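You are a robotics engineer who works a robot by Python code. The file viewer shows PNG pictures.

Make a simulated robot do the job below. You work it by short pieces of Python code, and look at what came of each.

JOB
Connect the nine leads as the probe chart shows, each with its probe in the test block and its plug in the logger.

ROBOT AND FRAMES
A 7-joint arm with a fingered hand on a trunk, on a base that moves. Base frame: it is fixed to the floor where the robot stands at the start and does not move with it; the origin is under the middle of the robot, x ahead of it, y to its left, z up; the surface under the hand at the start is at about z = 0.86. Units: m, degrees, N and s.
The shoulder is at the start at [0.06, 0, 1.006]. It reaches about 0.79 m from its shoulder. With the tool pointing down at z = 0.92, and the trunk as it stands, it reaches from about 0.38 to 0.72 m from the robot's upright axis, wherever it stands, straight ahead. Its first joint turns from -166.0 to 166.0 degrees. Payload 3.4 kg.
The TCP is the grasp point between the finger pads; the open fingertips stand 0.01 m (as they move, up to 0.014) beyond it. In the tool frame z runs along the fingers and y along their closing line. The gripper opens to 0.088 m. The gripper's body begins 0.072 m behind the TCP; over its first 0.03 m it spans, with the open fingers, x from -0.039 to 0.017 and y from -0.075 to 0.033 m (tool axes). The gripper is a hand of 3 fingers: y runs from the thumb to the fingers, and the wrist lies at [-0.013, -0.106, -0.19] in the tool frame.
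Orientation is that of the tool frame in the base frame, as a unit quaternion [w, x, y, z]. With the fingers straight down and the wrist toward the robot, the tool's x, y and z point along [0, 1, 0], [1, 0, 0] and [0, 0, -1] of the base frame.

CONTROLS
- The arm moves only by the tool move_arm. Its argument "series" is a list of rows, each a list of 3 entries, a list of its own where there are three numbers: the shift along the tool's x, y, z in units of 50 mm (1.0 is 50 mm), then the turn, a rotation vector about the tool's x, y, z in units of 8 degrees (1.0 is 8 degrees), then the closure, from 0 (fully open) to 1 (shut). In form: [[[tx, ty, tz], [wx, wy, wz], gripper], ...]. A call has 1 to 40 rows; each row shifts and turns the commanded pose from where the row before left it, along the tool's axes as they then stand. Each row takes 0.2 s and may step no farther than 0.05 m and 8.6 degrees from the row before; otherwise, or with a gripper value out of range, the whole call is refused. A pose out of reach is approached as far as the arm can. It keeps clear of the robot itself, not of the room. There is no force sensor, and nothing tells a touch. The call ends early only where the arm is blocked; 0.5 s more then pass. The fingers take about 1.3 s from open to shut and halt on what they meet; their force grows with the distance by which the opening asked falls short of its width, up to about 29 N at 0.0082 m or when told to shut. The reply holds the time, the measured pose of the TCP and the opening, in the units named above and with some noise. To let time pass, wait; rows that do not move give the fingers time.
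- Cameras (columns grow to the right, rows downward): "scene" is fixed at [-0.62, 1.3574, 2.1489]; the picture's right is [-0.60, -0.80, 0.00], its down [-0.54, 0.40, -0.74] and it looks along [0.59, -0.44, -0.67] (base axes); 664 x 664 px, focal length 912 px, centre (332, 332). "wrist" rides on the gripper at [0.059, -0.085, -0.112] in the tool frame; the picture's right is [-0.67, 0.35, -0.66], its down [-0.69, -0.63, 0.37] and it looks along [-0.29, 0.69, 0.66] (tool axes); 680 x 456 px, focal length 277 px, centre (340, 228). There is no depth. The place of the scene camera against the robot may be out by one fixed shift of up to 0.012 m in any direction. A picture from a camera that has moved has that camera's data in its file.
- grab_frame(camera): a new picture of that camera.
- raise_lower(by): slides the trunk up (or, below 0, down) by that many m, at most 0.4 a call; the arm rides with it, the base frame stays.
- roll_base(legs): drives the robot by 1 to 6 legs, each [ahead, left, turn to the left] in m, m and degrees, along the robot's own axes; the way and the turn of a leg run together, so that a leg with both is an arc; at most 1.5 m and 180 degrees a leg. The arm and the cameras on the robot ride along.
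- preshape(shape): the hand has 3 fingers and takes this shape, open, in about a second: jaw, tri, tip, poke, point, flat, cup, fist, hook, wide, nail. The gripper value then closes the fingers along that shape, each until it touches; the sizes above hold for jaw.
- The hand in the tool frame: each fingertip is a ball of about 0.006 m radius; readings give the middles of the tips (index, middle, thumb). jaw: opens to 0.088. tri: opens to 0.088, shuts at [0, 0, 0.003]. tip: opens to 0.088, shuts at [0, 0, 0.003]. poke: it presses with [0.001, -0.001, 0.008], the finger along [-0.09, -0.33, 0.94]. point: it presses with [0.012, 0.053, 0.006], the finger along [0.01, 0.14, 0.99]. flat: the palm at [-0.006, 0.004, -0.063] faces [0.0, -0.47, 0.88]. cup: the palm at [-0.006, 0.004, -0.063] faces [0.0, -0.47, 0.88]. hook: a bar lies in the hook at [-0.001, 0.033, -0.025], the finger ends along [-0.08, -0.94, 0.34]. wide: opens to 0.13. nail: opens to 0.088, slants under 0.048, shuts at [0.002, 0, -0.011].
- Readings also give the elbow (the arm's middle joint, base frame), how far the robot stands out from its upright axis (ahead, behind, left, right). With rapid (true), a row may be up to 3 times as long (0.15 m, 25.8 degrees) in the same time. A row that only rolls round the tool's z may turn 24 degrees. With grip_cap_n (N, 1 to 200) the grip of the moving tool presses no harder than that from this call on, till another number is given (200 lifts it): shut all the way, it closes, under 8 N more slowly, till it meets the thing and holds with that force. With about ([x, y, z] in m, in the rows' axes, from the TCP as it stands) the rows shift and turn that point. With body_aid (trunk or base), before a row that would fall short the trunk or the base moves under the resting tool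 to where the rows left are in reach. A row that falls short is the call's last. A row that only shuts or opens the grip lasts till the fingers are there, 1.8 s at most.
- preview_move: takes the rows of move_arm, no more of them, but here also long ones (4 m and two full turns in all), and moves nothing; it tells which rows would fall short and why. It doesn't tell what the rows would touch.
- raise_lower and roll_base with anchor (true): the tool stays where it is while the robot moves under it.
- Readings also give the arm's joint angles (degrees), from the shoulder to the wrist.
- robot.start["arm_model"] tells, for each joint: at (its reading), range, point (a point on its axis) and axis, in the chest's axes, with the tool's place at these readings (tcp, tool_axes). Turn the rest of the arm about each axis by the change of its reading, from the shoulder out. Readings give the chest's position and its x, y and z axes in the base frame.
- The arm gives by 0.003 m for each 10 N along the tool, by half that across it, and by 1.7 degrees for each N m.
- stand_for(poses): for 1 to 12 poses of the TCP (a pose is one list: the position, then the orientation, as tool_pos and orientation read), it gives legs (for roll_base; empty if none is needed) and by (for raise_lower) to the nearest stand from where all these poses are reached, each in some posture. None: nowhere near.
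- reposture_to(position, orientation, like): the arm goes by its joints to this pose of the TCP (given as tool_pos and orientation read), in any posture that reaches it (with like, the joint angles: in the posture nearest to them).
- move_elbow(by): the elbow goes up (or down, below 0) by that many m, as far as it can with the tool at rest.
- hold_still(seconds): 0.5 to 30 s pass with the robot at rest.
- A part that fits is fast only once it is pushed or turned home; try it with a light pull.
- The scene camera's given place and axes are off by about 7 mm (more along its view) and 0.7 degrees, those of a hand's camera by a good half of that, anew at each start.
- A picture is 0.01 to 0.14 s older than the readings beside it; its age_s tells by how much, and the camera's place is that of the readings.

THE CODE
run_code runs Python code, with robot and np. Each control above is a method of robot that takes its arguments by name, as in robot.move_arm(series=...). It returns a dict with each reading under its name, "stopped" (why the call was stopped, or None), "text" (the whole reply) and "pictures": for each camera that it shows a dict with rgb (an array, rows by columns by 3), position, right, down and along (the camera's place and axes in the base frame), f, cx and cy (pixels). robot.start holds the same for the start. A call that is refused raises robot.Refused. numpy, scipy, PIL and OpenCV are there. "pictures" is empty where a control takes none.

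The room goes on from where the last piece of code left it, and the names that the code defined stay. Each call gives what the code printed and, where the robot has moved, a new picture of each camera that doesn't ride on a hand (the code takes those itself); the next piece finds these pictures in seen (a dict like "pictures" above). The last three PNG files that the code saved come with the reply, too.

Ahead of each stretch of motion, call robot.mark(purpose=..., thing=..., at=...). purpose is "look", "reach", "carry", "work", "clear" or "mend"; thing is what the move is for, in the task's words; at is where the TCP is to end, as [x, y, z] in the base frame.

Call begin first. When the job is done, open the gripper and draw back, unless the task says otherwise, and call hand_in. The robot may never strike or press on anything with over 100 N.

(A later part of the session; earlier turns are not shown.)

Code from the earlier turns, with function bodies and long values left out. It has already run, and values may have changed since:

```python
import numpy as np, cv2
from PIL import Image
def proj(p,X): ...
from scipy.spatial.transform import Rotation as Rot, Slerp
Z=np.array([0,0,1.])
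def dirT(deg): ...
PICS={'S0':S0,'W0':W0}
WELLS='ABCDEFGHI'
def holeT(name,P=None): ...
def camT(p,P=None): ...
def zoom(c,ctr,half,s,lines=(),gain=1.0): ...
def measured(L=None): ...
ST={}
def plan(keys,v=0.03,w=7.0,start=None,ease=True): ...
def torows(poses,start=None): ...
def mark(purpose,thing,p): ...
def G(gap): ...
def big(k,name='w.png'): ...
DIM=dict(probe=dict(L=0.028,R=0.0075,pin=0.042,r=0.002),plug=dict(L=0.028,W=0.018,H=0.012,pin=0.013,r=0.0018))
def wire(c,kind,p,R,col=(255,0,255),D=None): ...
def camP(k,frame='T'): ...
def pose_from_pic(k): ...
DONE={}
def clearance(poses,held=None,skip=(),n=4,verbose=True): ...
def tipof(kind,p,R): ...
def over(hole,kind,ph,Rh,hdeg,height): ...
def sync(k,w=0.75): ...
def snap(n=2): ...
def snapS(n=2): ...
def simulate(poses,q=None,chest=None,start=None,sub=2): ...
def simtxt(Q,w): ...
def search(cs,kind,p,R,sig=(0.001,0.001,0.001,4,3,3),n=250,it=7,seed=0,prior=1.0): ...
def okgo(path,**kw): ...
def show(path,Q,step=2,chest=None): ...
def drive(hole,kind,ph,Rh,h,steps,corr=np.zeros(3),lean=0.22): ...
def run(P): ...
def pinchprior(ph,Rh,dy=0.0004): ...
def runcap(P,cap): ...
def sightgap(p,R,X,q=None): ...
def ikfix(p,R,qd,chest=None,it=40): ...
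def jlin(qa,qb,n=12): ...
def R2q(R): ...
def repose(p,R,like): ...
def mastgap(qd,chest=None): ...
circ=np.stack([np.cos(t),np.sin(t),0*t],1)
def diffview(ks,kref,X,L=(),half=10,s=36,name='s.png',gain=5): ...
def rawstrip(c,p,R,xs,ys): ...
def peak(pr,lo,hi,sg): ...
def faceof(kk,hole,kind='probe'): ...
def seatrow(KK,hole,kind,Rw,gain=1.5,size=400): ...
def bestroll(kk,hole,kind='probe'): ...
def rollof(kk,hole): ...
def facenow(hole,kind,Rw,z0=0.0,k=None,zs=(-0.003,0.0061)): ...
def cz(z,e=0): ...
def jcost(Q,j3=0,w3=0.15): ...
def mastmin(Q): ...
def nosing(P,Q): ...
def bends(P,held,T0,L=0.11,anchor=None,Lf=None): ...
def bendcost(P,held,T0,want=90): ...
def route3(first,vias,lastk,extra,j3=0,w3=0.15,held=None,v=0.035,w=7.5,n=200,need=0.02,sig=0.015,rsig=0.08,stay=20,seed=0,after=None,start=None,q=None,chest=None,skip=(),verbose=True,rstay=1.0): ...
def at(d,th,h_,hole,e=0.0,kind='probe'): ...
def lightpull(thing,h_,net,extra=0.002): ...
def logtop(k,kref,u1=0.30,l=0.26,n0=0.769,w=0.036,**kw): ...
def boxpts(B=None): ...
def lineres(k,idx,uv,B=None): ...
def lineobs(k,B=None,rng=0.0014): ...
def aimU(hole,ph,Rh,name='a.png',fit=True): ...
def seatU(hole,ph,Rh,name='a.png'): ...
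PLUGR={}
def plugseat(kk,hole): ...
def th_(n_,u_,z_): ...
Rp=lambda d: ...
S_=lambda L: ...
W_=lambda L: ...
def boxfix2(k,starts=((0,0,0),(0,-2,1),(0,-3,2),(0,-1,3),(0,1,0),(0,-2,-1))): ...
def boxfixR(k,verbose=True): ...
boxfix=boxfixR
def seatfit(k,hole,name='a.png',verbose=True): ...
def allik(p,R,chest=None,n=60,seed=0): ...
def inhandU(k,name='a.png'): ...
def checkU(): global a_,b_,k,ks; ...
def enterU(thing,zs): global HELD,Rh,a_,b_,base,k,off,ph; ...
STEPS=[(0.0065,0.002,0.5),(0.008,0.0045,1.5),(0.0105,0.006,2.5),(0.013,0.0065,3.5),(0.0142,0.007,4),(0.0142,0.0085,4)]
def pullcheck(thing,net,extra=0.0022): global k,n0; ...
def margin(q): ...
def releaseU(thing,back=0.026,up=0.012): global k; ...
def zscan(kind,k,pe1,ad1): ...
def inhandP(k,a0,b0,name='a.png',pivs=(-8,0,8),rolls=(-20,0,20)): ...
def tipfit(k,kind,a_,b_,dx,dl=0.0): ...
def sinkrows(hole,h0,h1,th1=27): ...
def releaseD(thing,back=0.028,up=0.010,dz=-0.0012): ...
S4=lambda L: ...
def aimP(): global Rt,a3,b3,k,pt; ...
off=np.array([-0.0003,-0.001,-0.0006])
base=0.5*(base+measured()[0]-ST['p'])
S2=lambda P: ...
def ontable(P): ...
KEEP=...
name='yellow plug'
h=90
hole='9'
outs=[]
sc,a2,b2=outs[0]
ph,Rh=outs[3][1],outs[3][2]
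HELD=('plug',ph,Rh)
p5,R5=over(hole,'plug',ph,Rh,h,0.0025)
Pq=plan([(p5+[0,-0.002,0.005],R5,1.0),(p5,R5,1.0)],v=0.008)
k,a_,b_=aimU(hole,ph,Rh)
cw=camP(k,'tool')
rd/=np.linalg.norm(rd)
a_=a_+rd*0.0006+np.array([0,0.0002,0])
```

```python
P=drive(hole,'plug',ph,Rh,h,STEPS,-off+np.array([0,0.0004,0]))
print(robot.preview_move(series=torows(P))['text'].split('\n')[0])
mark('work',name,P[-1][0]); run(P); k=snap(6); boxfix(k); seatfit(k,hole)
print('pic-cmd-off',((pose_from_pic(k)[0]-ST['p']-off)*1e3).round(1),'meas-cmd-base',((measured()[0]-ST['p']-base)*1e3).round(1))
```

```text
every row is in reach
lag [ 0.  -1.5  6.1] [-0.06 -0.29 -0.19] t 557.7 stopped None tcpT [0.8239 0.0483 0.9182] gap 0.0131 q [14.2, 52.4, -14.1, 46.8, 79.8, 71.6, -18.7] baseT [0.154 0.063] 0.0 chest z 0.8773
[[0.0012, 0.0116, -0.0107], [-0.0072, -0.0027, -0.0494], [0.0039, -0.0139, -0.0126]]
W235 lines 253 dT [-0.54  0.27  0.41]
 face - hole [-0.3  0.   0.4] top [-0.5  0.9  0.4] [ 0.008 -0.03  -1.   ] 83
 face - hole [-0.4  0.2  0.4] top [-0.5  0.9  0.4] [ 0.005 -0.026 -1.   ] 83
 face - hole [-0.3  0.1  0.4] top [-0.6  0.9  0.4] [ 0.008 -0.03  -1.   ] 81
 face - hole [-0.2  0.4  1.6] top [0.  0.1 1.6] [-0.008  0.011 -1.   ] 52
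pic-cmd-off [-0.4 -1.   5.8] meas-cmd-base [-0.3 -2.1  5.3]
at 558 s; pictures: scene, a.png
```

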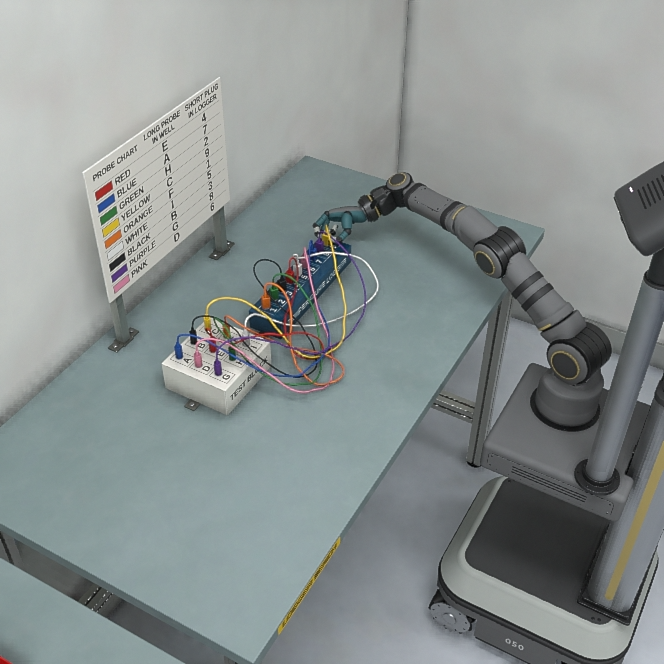

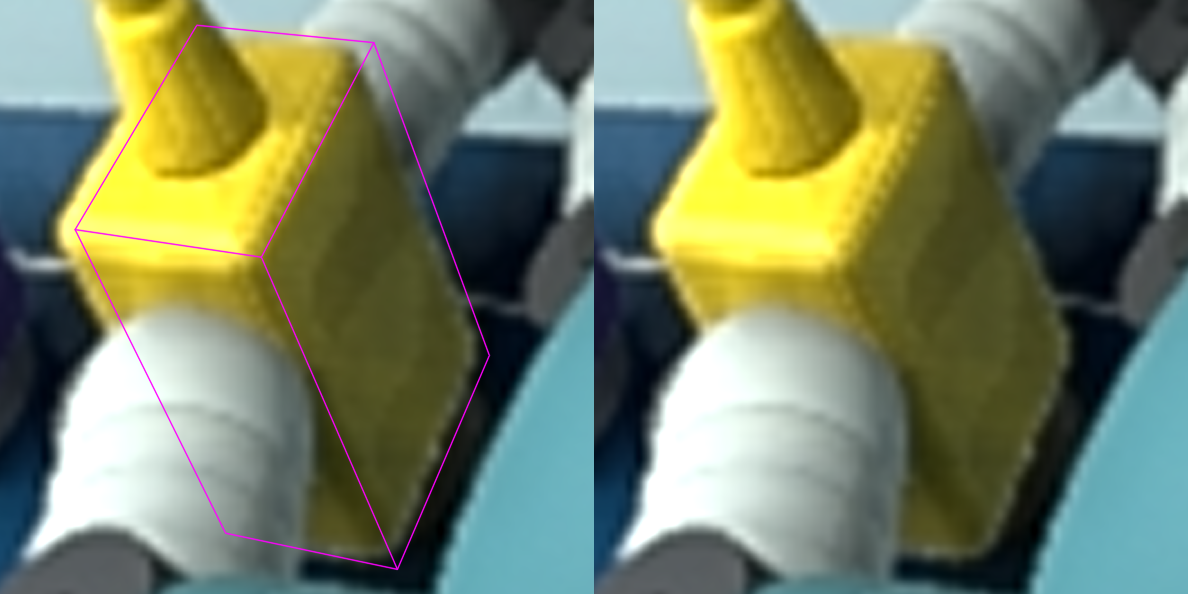

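```python
pullcheck(name,0.0056)
```

```text
lag [-0.8  0.3 -0.8] [-0.13  0.13 -0.2 ] t 558.7 stopped None tcpT [0.8239 0.0494 0.9192] gap 0.0121 q [14.3, 52.5, -14.2, 46.2, 79.4, 71.9, -17.7] baseT [0.154 0.063] 0.0 chest z 0.8769
[[0.0012, 0.0116, -0.0107], [-0.0072, -0.0027, -0.0494], [0.0031, -0.0138, -0.0115]]
W236 lines 238 dT [ 1.14 -0.37  0.39]
 face - hole [-0.   0.2  0.5] top [-0.6  0.4  0.5] [ 0.023 -0.008 -1.   ] 79
 face - hole [0.1 0.3 0.4] top [-0.5  0.5  0.4] [ 0.022 -0.008 -1.   ] 78
 face - hole [-0.   0.2  0.4] top [-0.5  0.5  0.4] [ 0.016 -0.012 -1.   ] 78
 face - hole [-0.3  0.2  0.3] top [-0.4  0.6  0.3] [ 0.005 -0.015 -1.   ] 77
pic-cmd-off [-0.5 -0.3 -1.2] meas-cmd-base [-1.1 -0.3 -1.6]
at 559 s; pictures: scene, a.png
```

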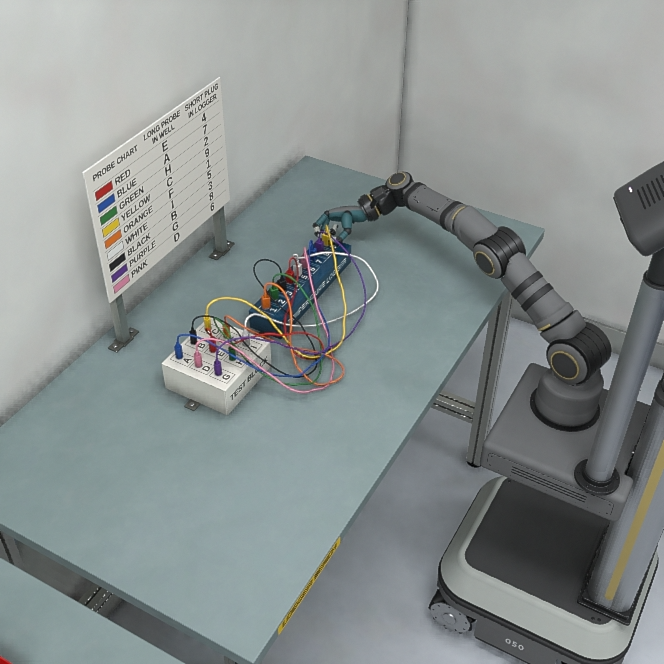

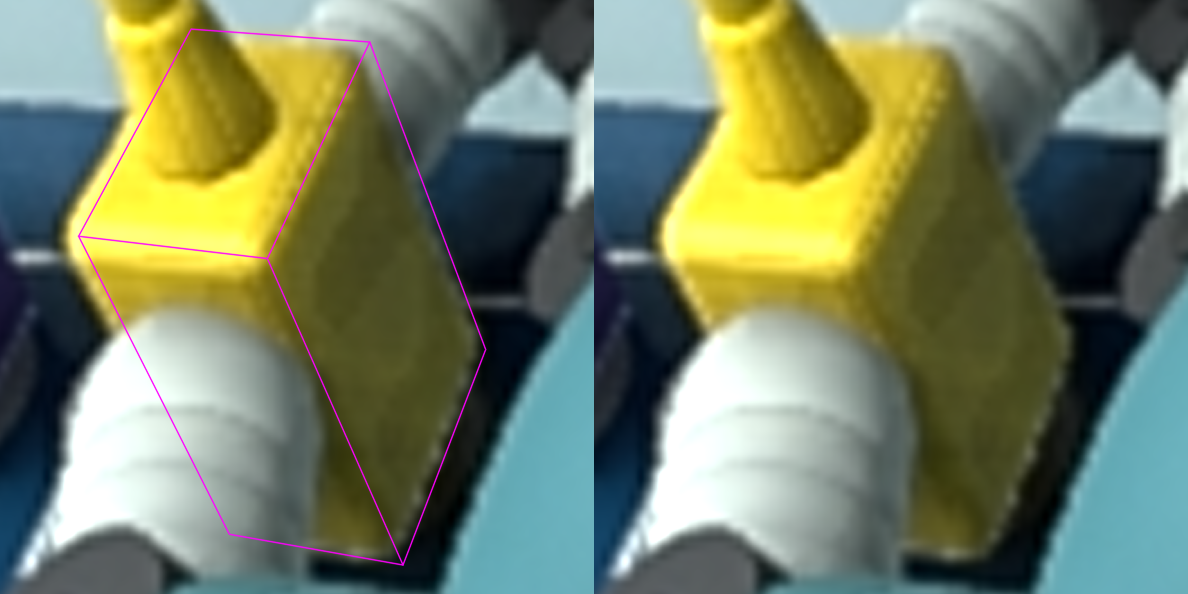

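```python
DONE['9']='yellow'; HELD=None
releaseU(name)
ks=snapS(8); Image.fromarray(PICS[ks]['rgb']).crop((150,215,400,425)).resize((1375,1155),Image.BICUBIC).save('s.png')
```

```text
rows 6 err mm [ 1.3 -0.1  0. ] deg [-0.14  0.24 -0.08] t 561.0 stopped None tcpT [0.826  0.0234 0.9295] gap 0.0236 q [18.0, 57.3, -14.3, 35.8, 78.7, 75.7, -13.3] baseT [0.154 0.063] 0.0 chest z 0.8764
W237 lines 292 dT [-0.41  0.68  0.01]
 face - hole [-0.3  0.2  0.9] top [-0.5  0.1  0.9] [ 0.007  0.003 -1.   ] 103
 face - hole [-0.3  0.1  0.9] top [-0.5  0.1  0.9] [ 0.005  0.004 -1.   ] 103
 face - hole [-0.3  0.2  0.7] top [-0.3  0.2  0.7] [ 0.003 -0.001 -1.   ] 103
 face - hole [-0.4  0.1  1. ] top [-0.5  0.   1. ] [ 0.004  0.003 -1.   ] 102
at 561 s; pictures: scene, a.png, w.png, s.png
```

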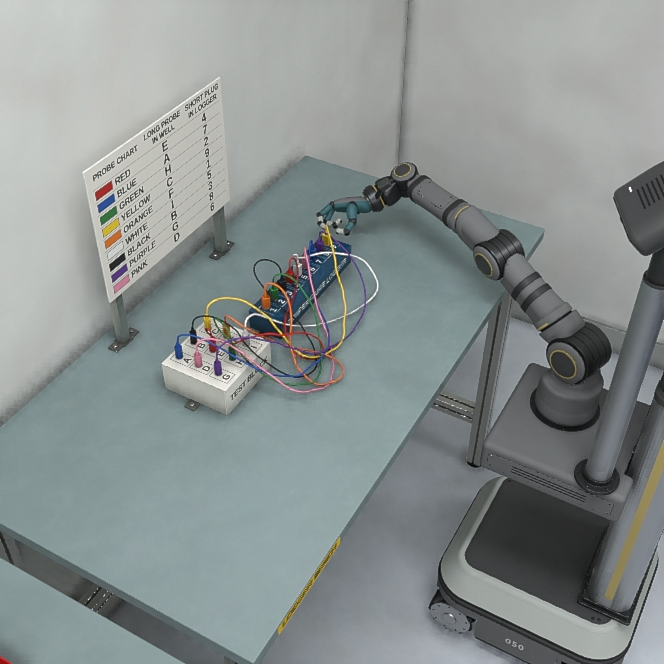

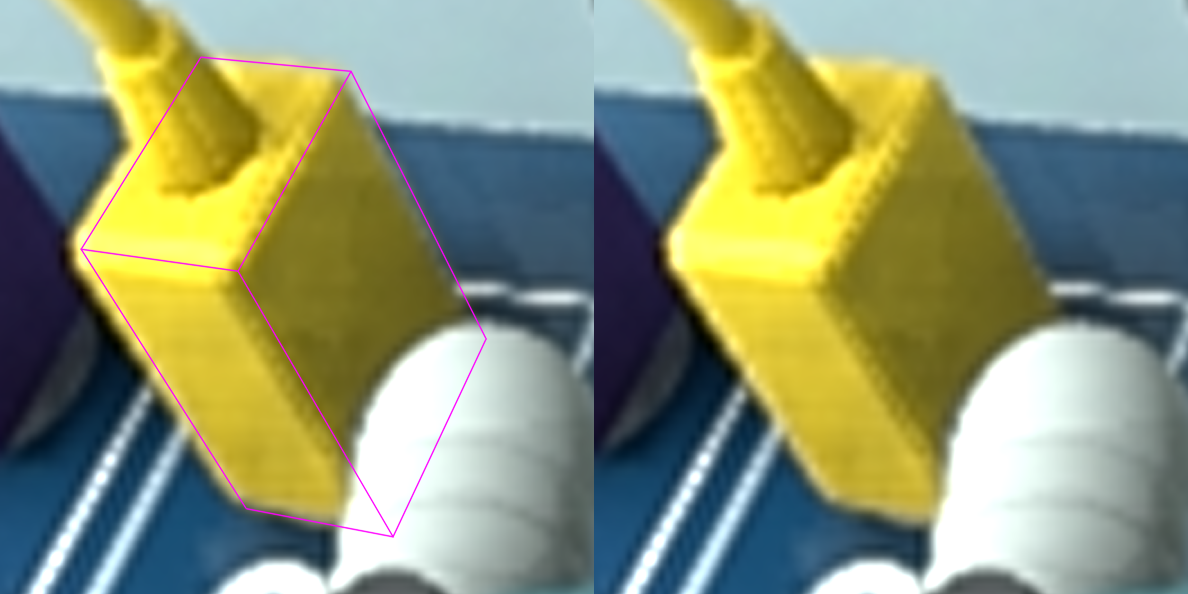

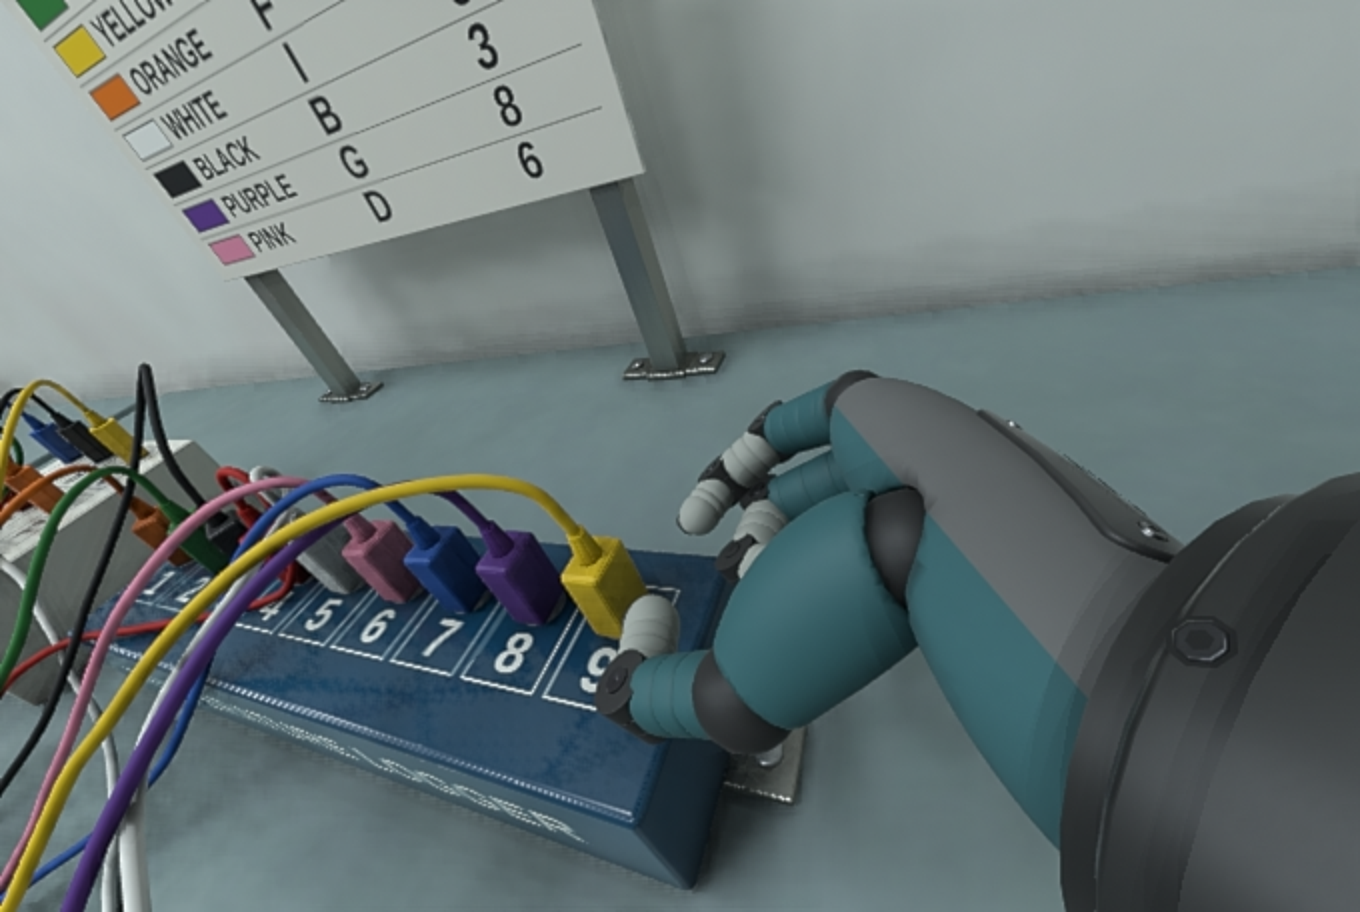

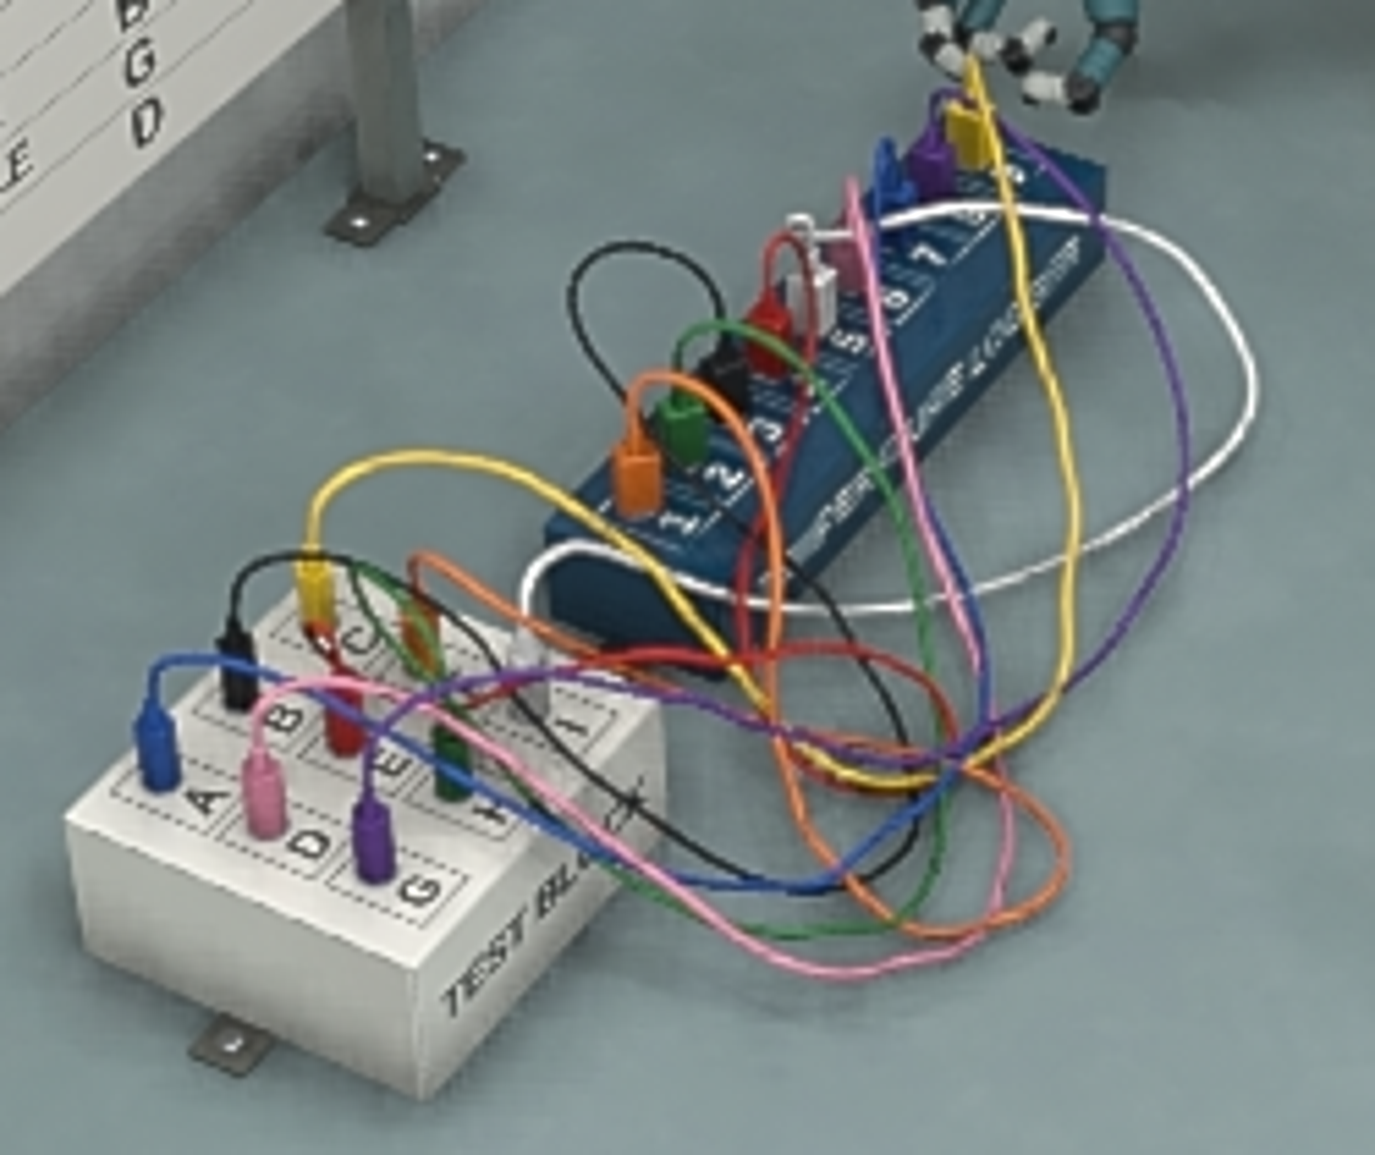

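```python
ks=snapS(12); cs=camT(PICS[ks]); print(ks,k,list(PLUGR.keys()), DIM)
def seatlines(c,hole):
    H_=holeT(hole); kind='probe' if hole in WELLS else 'plug'; L=DIM[kind]['L']; r=0.0072
    return [(proj(c,H_+r*circ),(0,255,255)),(proj(c,H_+Z*L+r*circ),(255,0,255))]
def tile(kk,hole,size=300,gain=1.2,lines=True):
    c=camT(PICS[kk]); H_=holeT(hole); half=c['f']*0.026/((H_-c['position'])@c['along'])
    return zoom(c,proj(c,H_+Z*0.014),half,size/2/half+1e-6,seatlines(c,hole) if lines else (),gain)[:size,:size]
im=np.vstack([np.hstack([tile(ks,h_) for h_ in row]) for row in ('ABC123','DEF456','GHI789')])
Image.fromarray(im).save('a.png')
im=np.vstack([np.hstack([tile(ks,h_,lines=False) for h_ in row]) for row in ('ABC123','DEF456','GHI789')])
Image.fromarray(im).save('b.png')
```

```text
S175 W237 ['1', '2', '3', '4'] {'probe': {'L': 0.028, 'R': 0.0075, 'pin': 0.0425, 'r': 0.00222}, 'plug': {'L': 0.0275, 'W': 0.0158, 'H': 0.0116, 'pin': 0.0142, 'r': 0.00175}}
at 561 s; pictures: a.png, b.png
```

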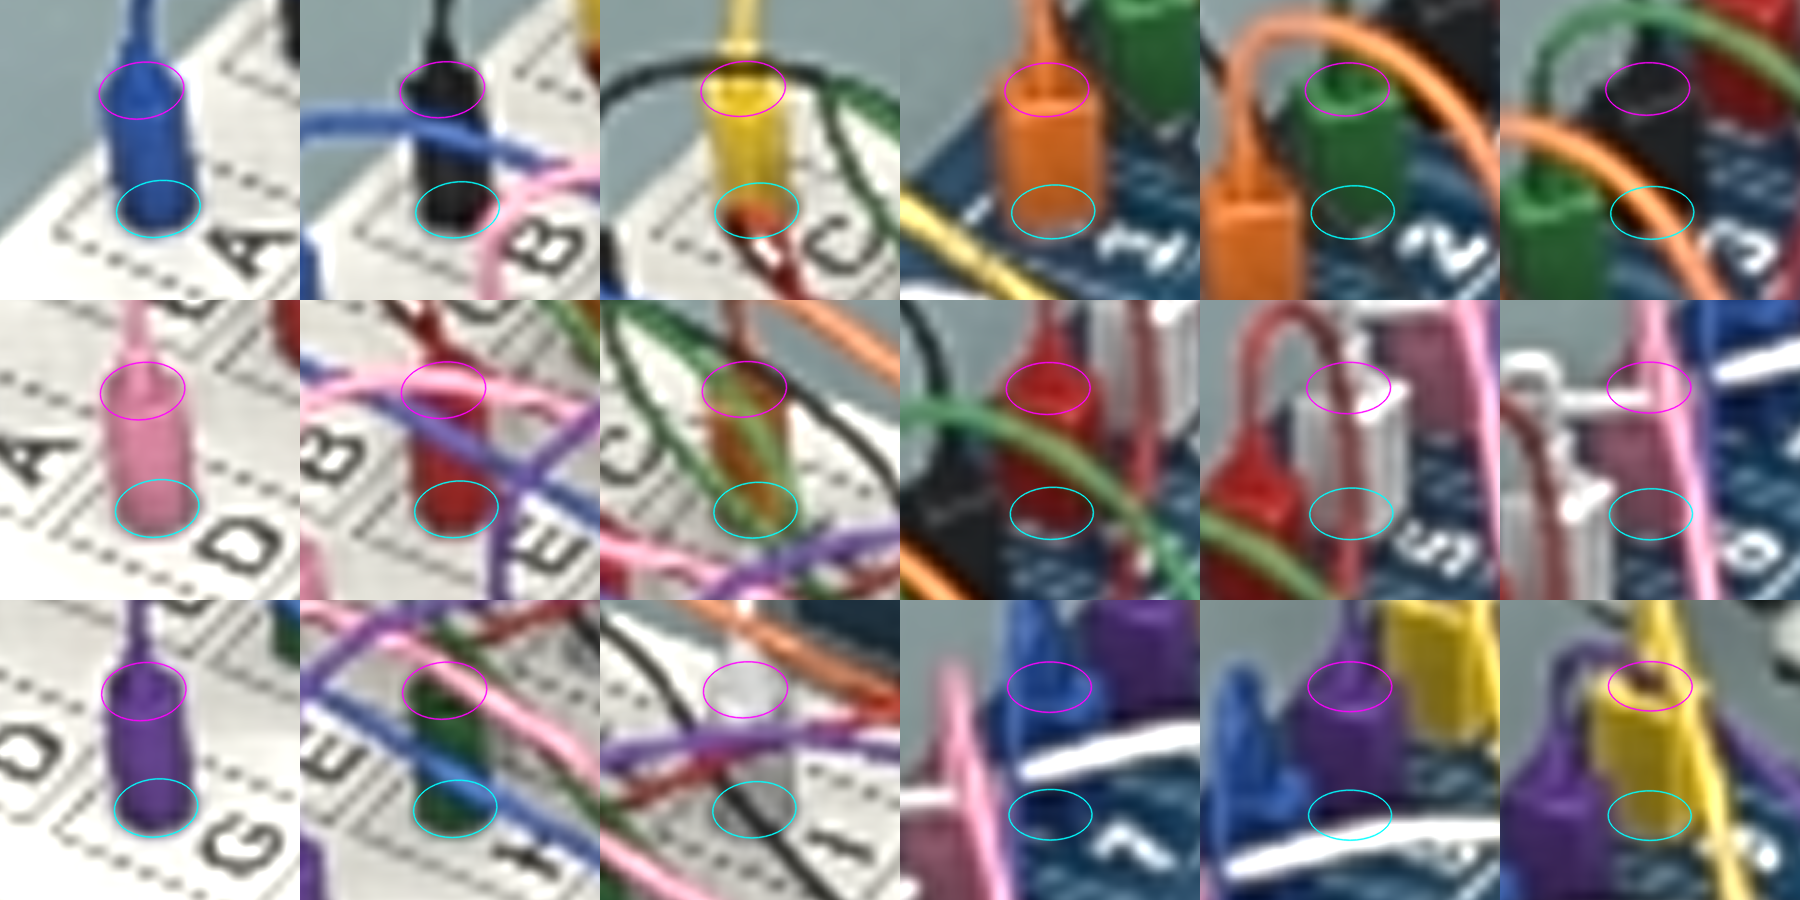

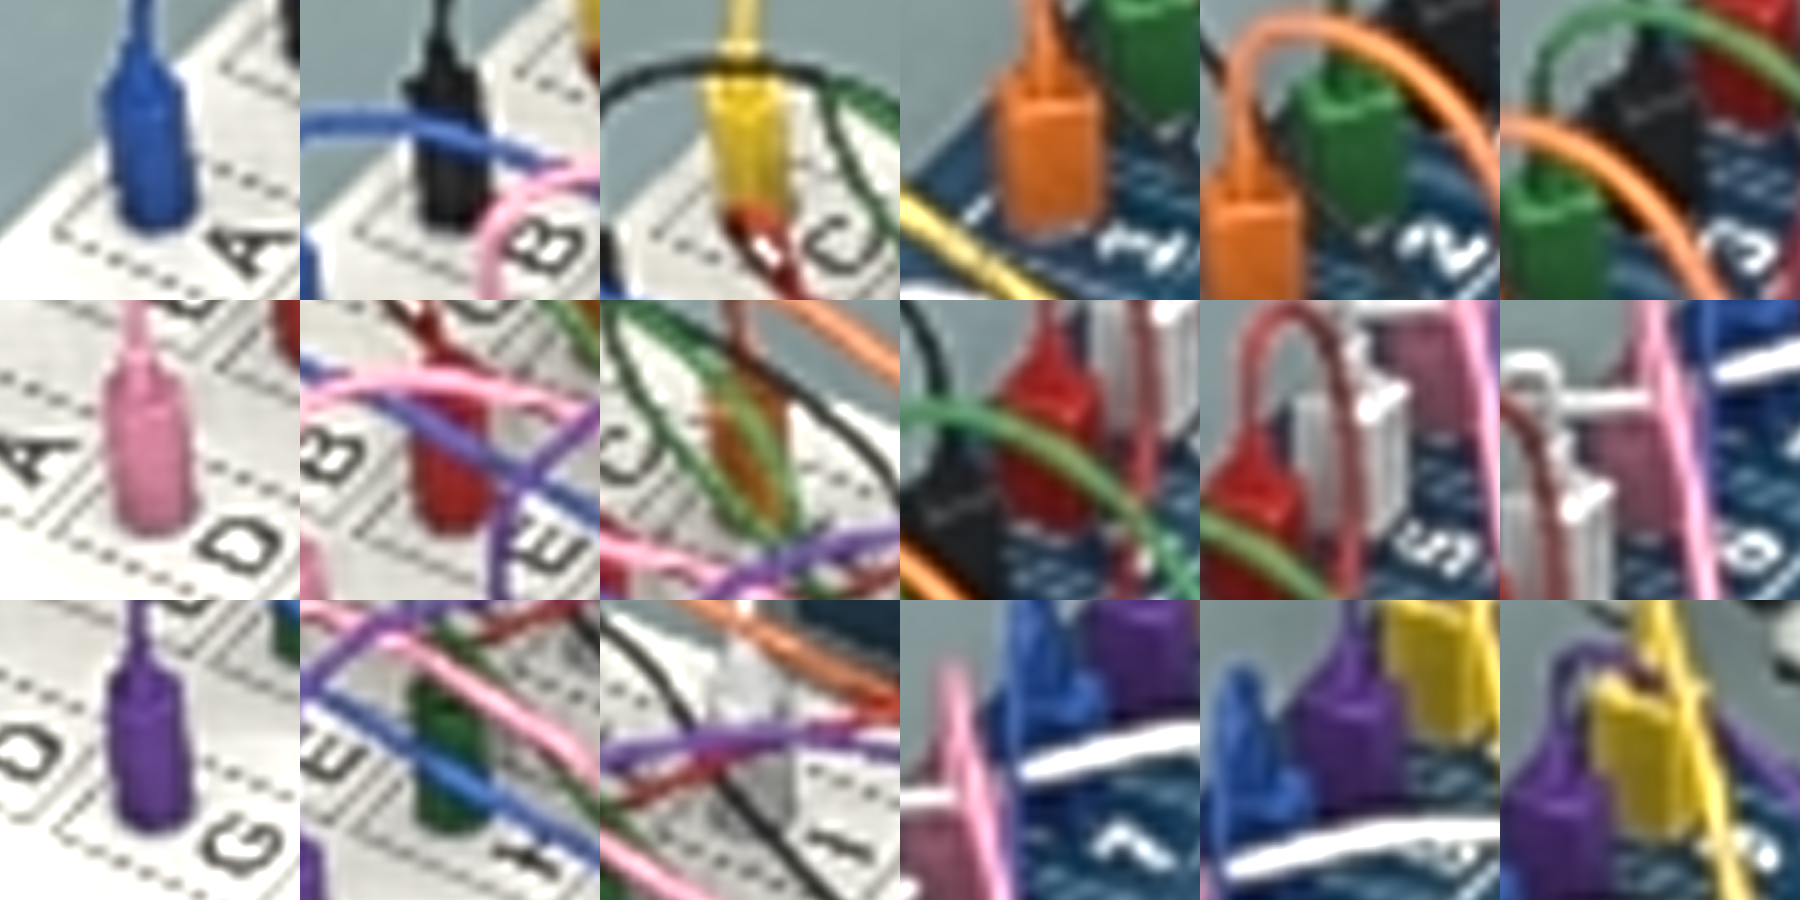

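```python
def vis(kk,hole):
    c=camT(PICS[kk]); uv=proj(c,holeT(hole)+Z*0.014); uv=np.array(uv).ravel(); return ((holeT(hole)-c['position'])@c['along']>0) and 10<uv[0]<670 and 10<uv[1]<446
def row(kk,holes,size=200,gain=1.5): return np.hstack([tile(kk,h_,size,gain,lines=False) if vis(kk,h_) else np.zeros((size,size,3),np.uint8) for h_ in holes])
def rowl(kk,holes,size=200,gain=1.5): return np.hstack([tile(kk,h_,size,gain) if vis(kk,h_) else np.zeros((size,size,3),np.uint8) for h_ in holes])
im=np.vstack([rowl('W220','ABCDEFGHI'),row('W220','ABCDEFGHI'),rowl('W221','123456789'),row('W221','123456789'),rowl('W237','123456789'),row('W237','123456789')])
Image.fromarray(im).save('a.png')
s0=robot.start['pictures']['scene']['rgb']
Image.fromarray(np.hstack([s0,PICS[ks]['rgb']])).resize((1860,930),Image.BICUBIC).save('b.png')
Image.fromarray(PICS[ks]['rgb']).crop((70,65,250,315)).resize((864,1200),Image.BICUBIC).save('c.png')
```

```text
at 561 s; pictures: a.png, b.png, c.png
```

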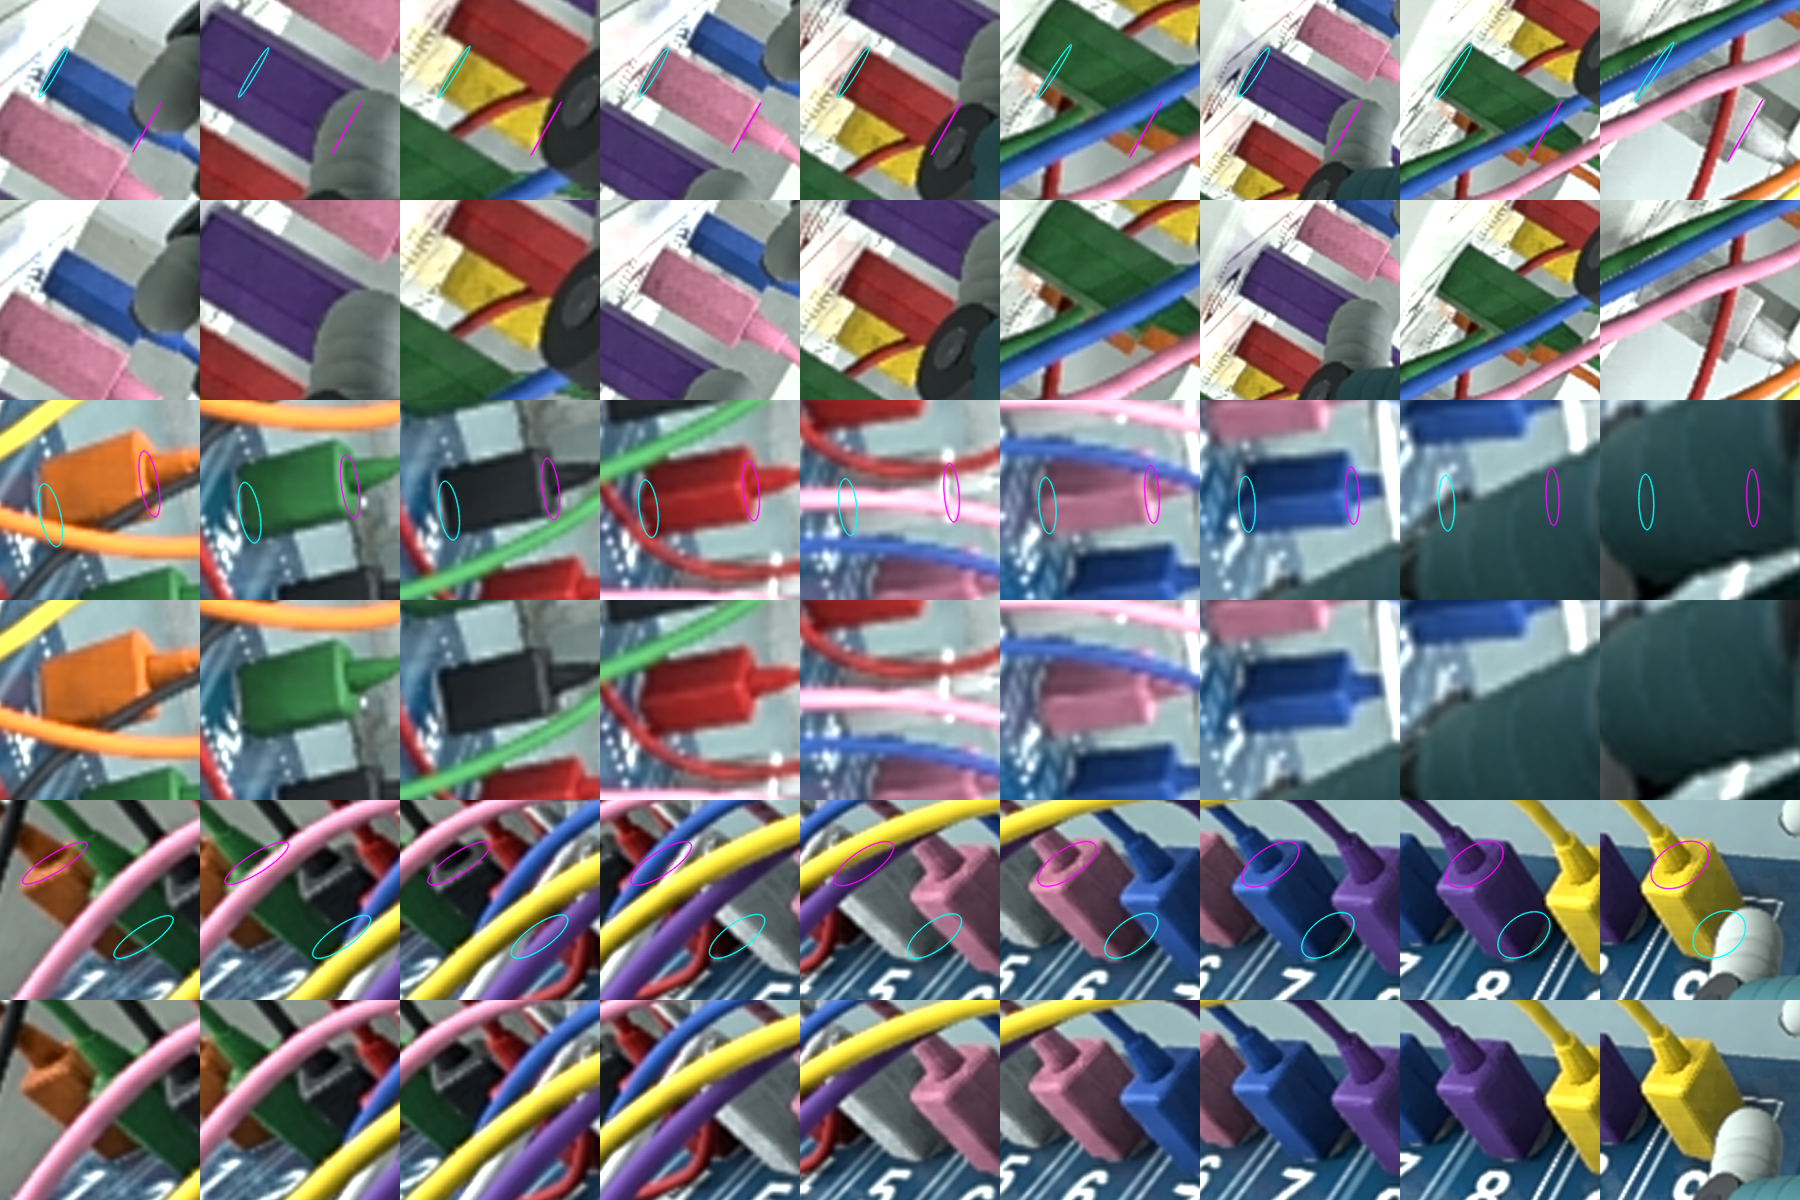

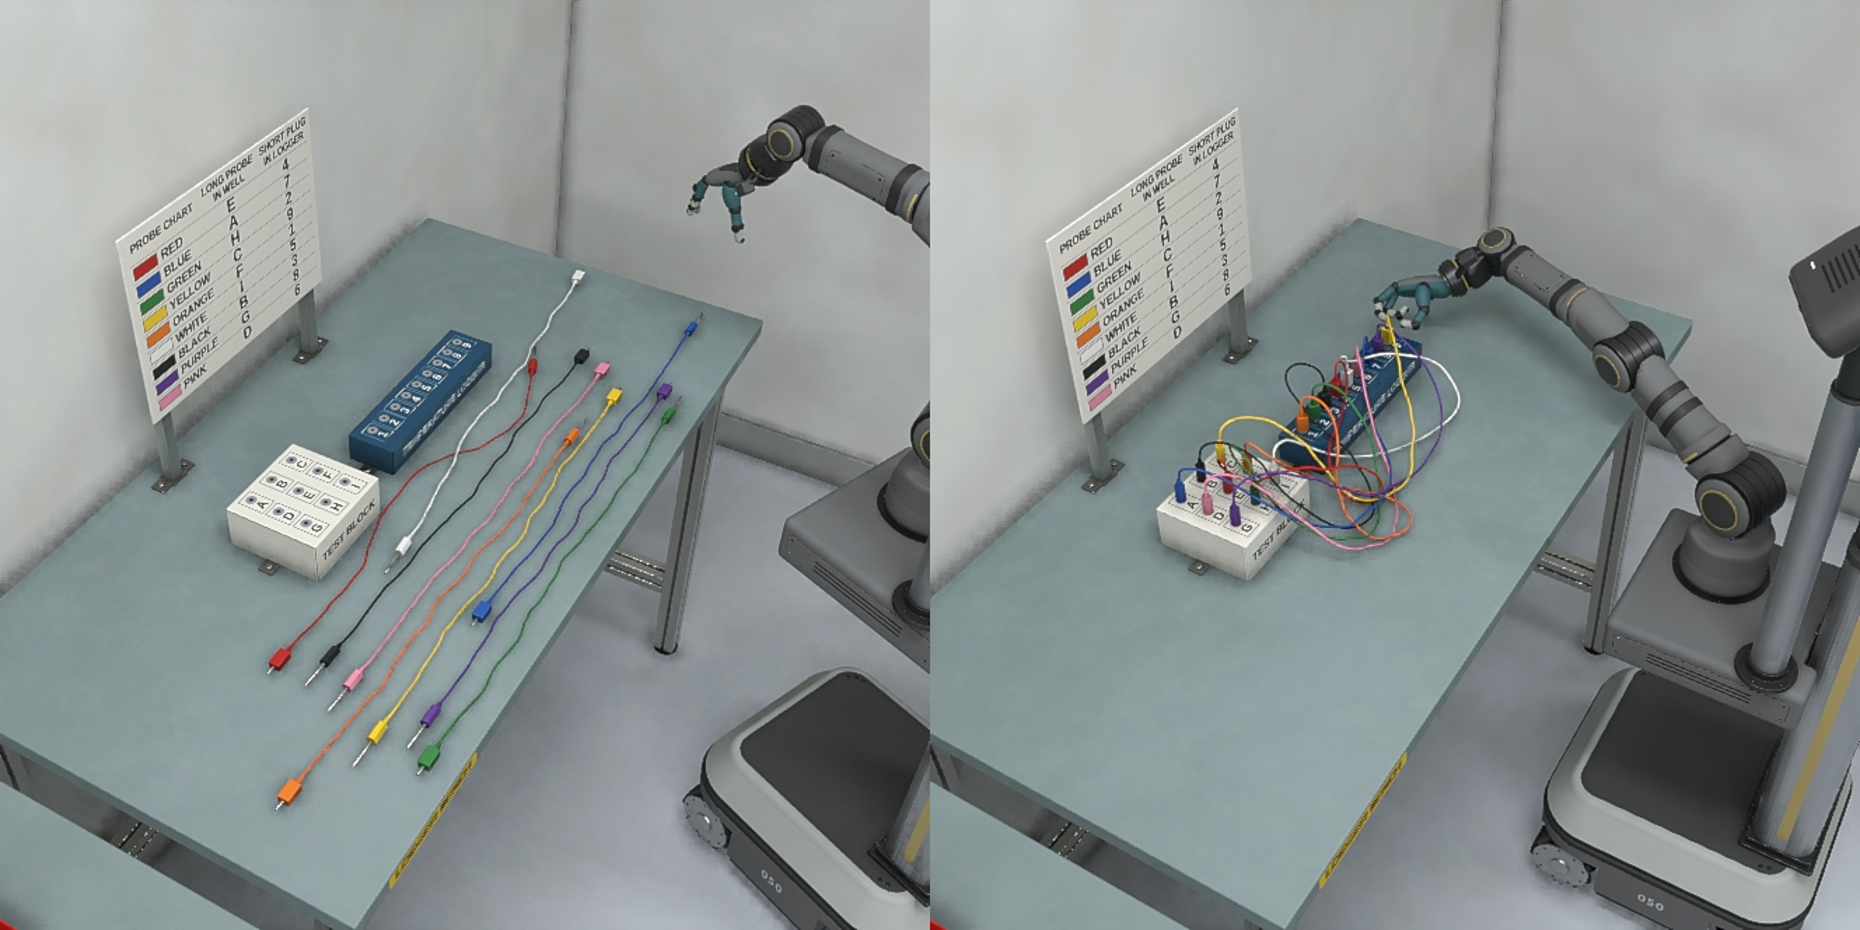

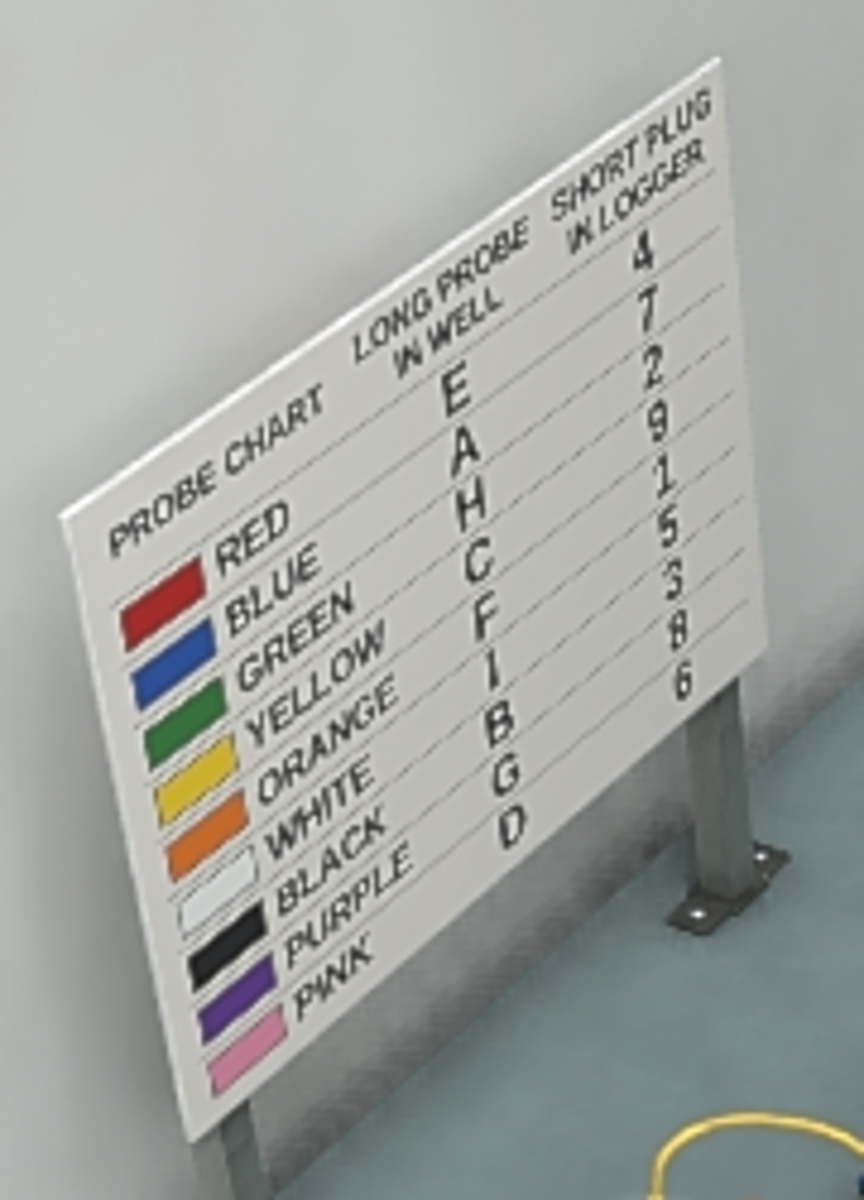

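```python
KEEP+=[('yellow 9 arch',np.array([0.70,0.036,0.0]),np.array([0.826,0.13,0.995]))]
R0_=ST['R'].copy()
def tiltR(d): return Rot.from_rotvec(dirT(180)*d,degrees=True).as_matrix()@R0_
pend=np.array([0.66,-0.085,1.05])
Pe=plan([(np.array([0.812,-0.005,0.948]),tiltR(5),G(0.028)),(np.array([0.755,-0.052,0.995]),tiltR(14),0.35),(pend,tiltR(18),0.0)],v=0.028,w=6)
Q,m=simulate(Pe); print(len(Pe),simtxt(Q,m),mastmin(Q)); show(Pe,Q); cl=clearance(Pe,n=6)
if cl>0.008 and Q[:,3].min()>20:
    mark('clear','the connected leads',pend)
    okgo(Pe+[Pe[-1]])
    k=snap(6); big(k); ks=snapS(10)
    Image.fromarray(PICS[ks]['rgb']).crop((150,170,480,430)).resize((1386,1092),Image.BICUBIC).save('s.png')
    Image.fromarray(np.vstack([np.hstack([tile(ks,h_,250) for h_ in r_]) for r_ in ('ABC123','DEF456','GHI789')])).save('a.png')
```

```text
10 end [ 25.  27. -25.  55.  65.  94. -22.] j1 19..25 j4 30..55 j5 65..78 j6 77..94 j7 -22..-11 step 4 miss 0 0.387
[ 0.81  -0.007  0.95 ] h 90 dip 34 [ 20.  57. -17.  30.  76.  80. -11.] [ 0.43 -0.03  0.99]
[ 0.777 -0.039  0.979] h 90 dip 40 [ 22.  49. -20.  35.  72.  84. -14.] [ 0.41 -0.03  1.02]
[ 0.737 -0.061  1.007] h 90 dip 44 [ 23.  41. -22.  43.  69.  88. -17.] [ 0.39 -0.03  1.05]
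[ 0.692 -0.078  1.034] h 90 dip 46 [ 24.  32. -24.  50.  67.  91. -21.] [ 0.36 -0.02  1.08]
[ 0.66  -0.085  1.05 ] h 90 dip 46 [ 25.  27. -25.  55.  65.  94. -22.] [ 0.34 -0.01  1.09]
clear: in 9 13mm itip@0, yellow 9 arch 18mm ttip@0, tail 9 19mm itip@0, logger 22mm itip@0, in 8 45mm itip@0, tail 8 51mm itip@0
rows 11 err mm [-1.4  0.5  0. ] deg [ 0.23 -0.02  0.17] t 563.5 stopped None tcpT [ 0.6583 -0.0848  1.0503] gap 0.0789 q [27.1, 27.3, -22.5, 54.5, 64.6, 93.9, -22.0] baseT [0.154 0.063] 0.0 chest z 0.8764
at 580 s; pictures: scene, w.png, s.png, a.png
```

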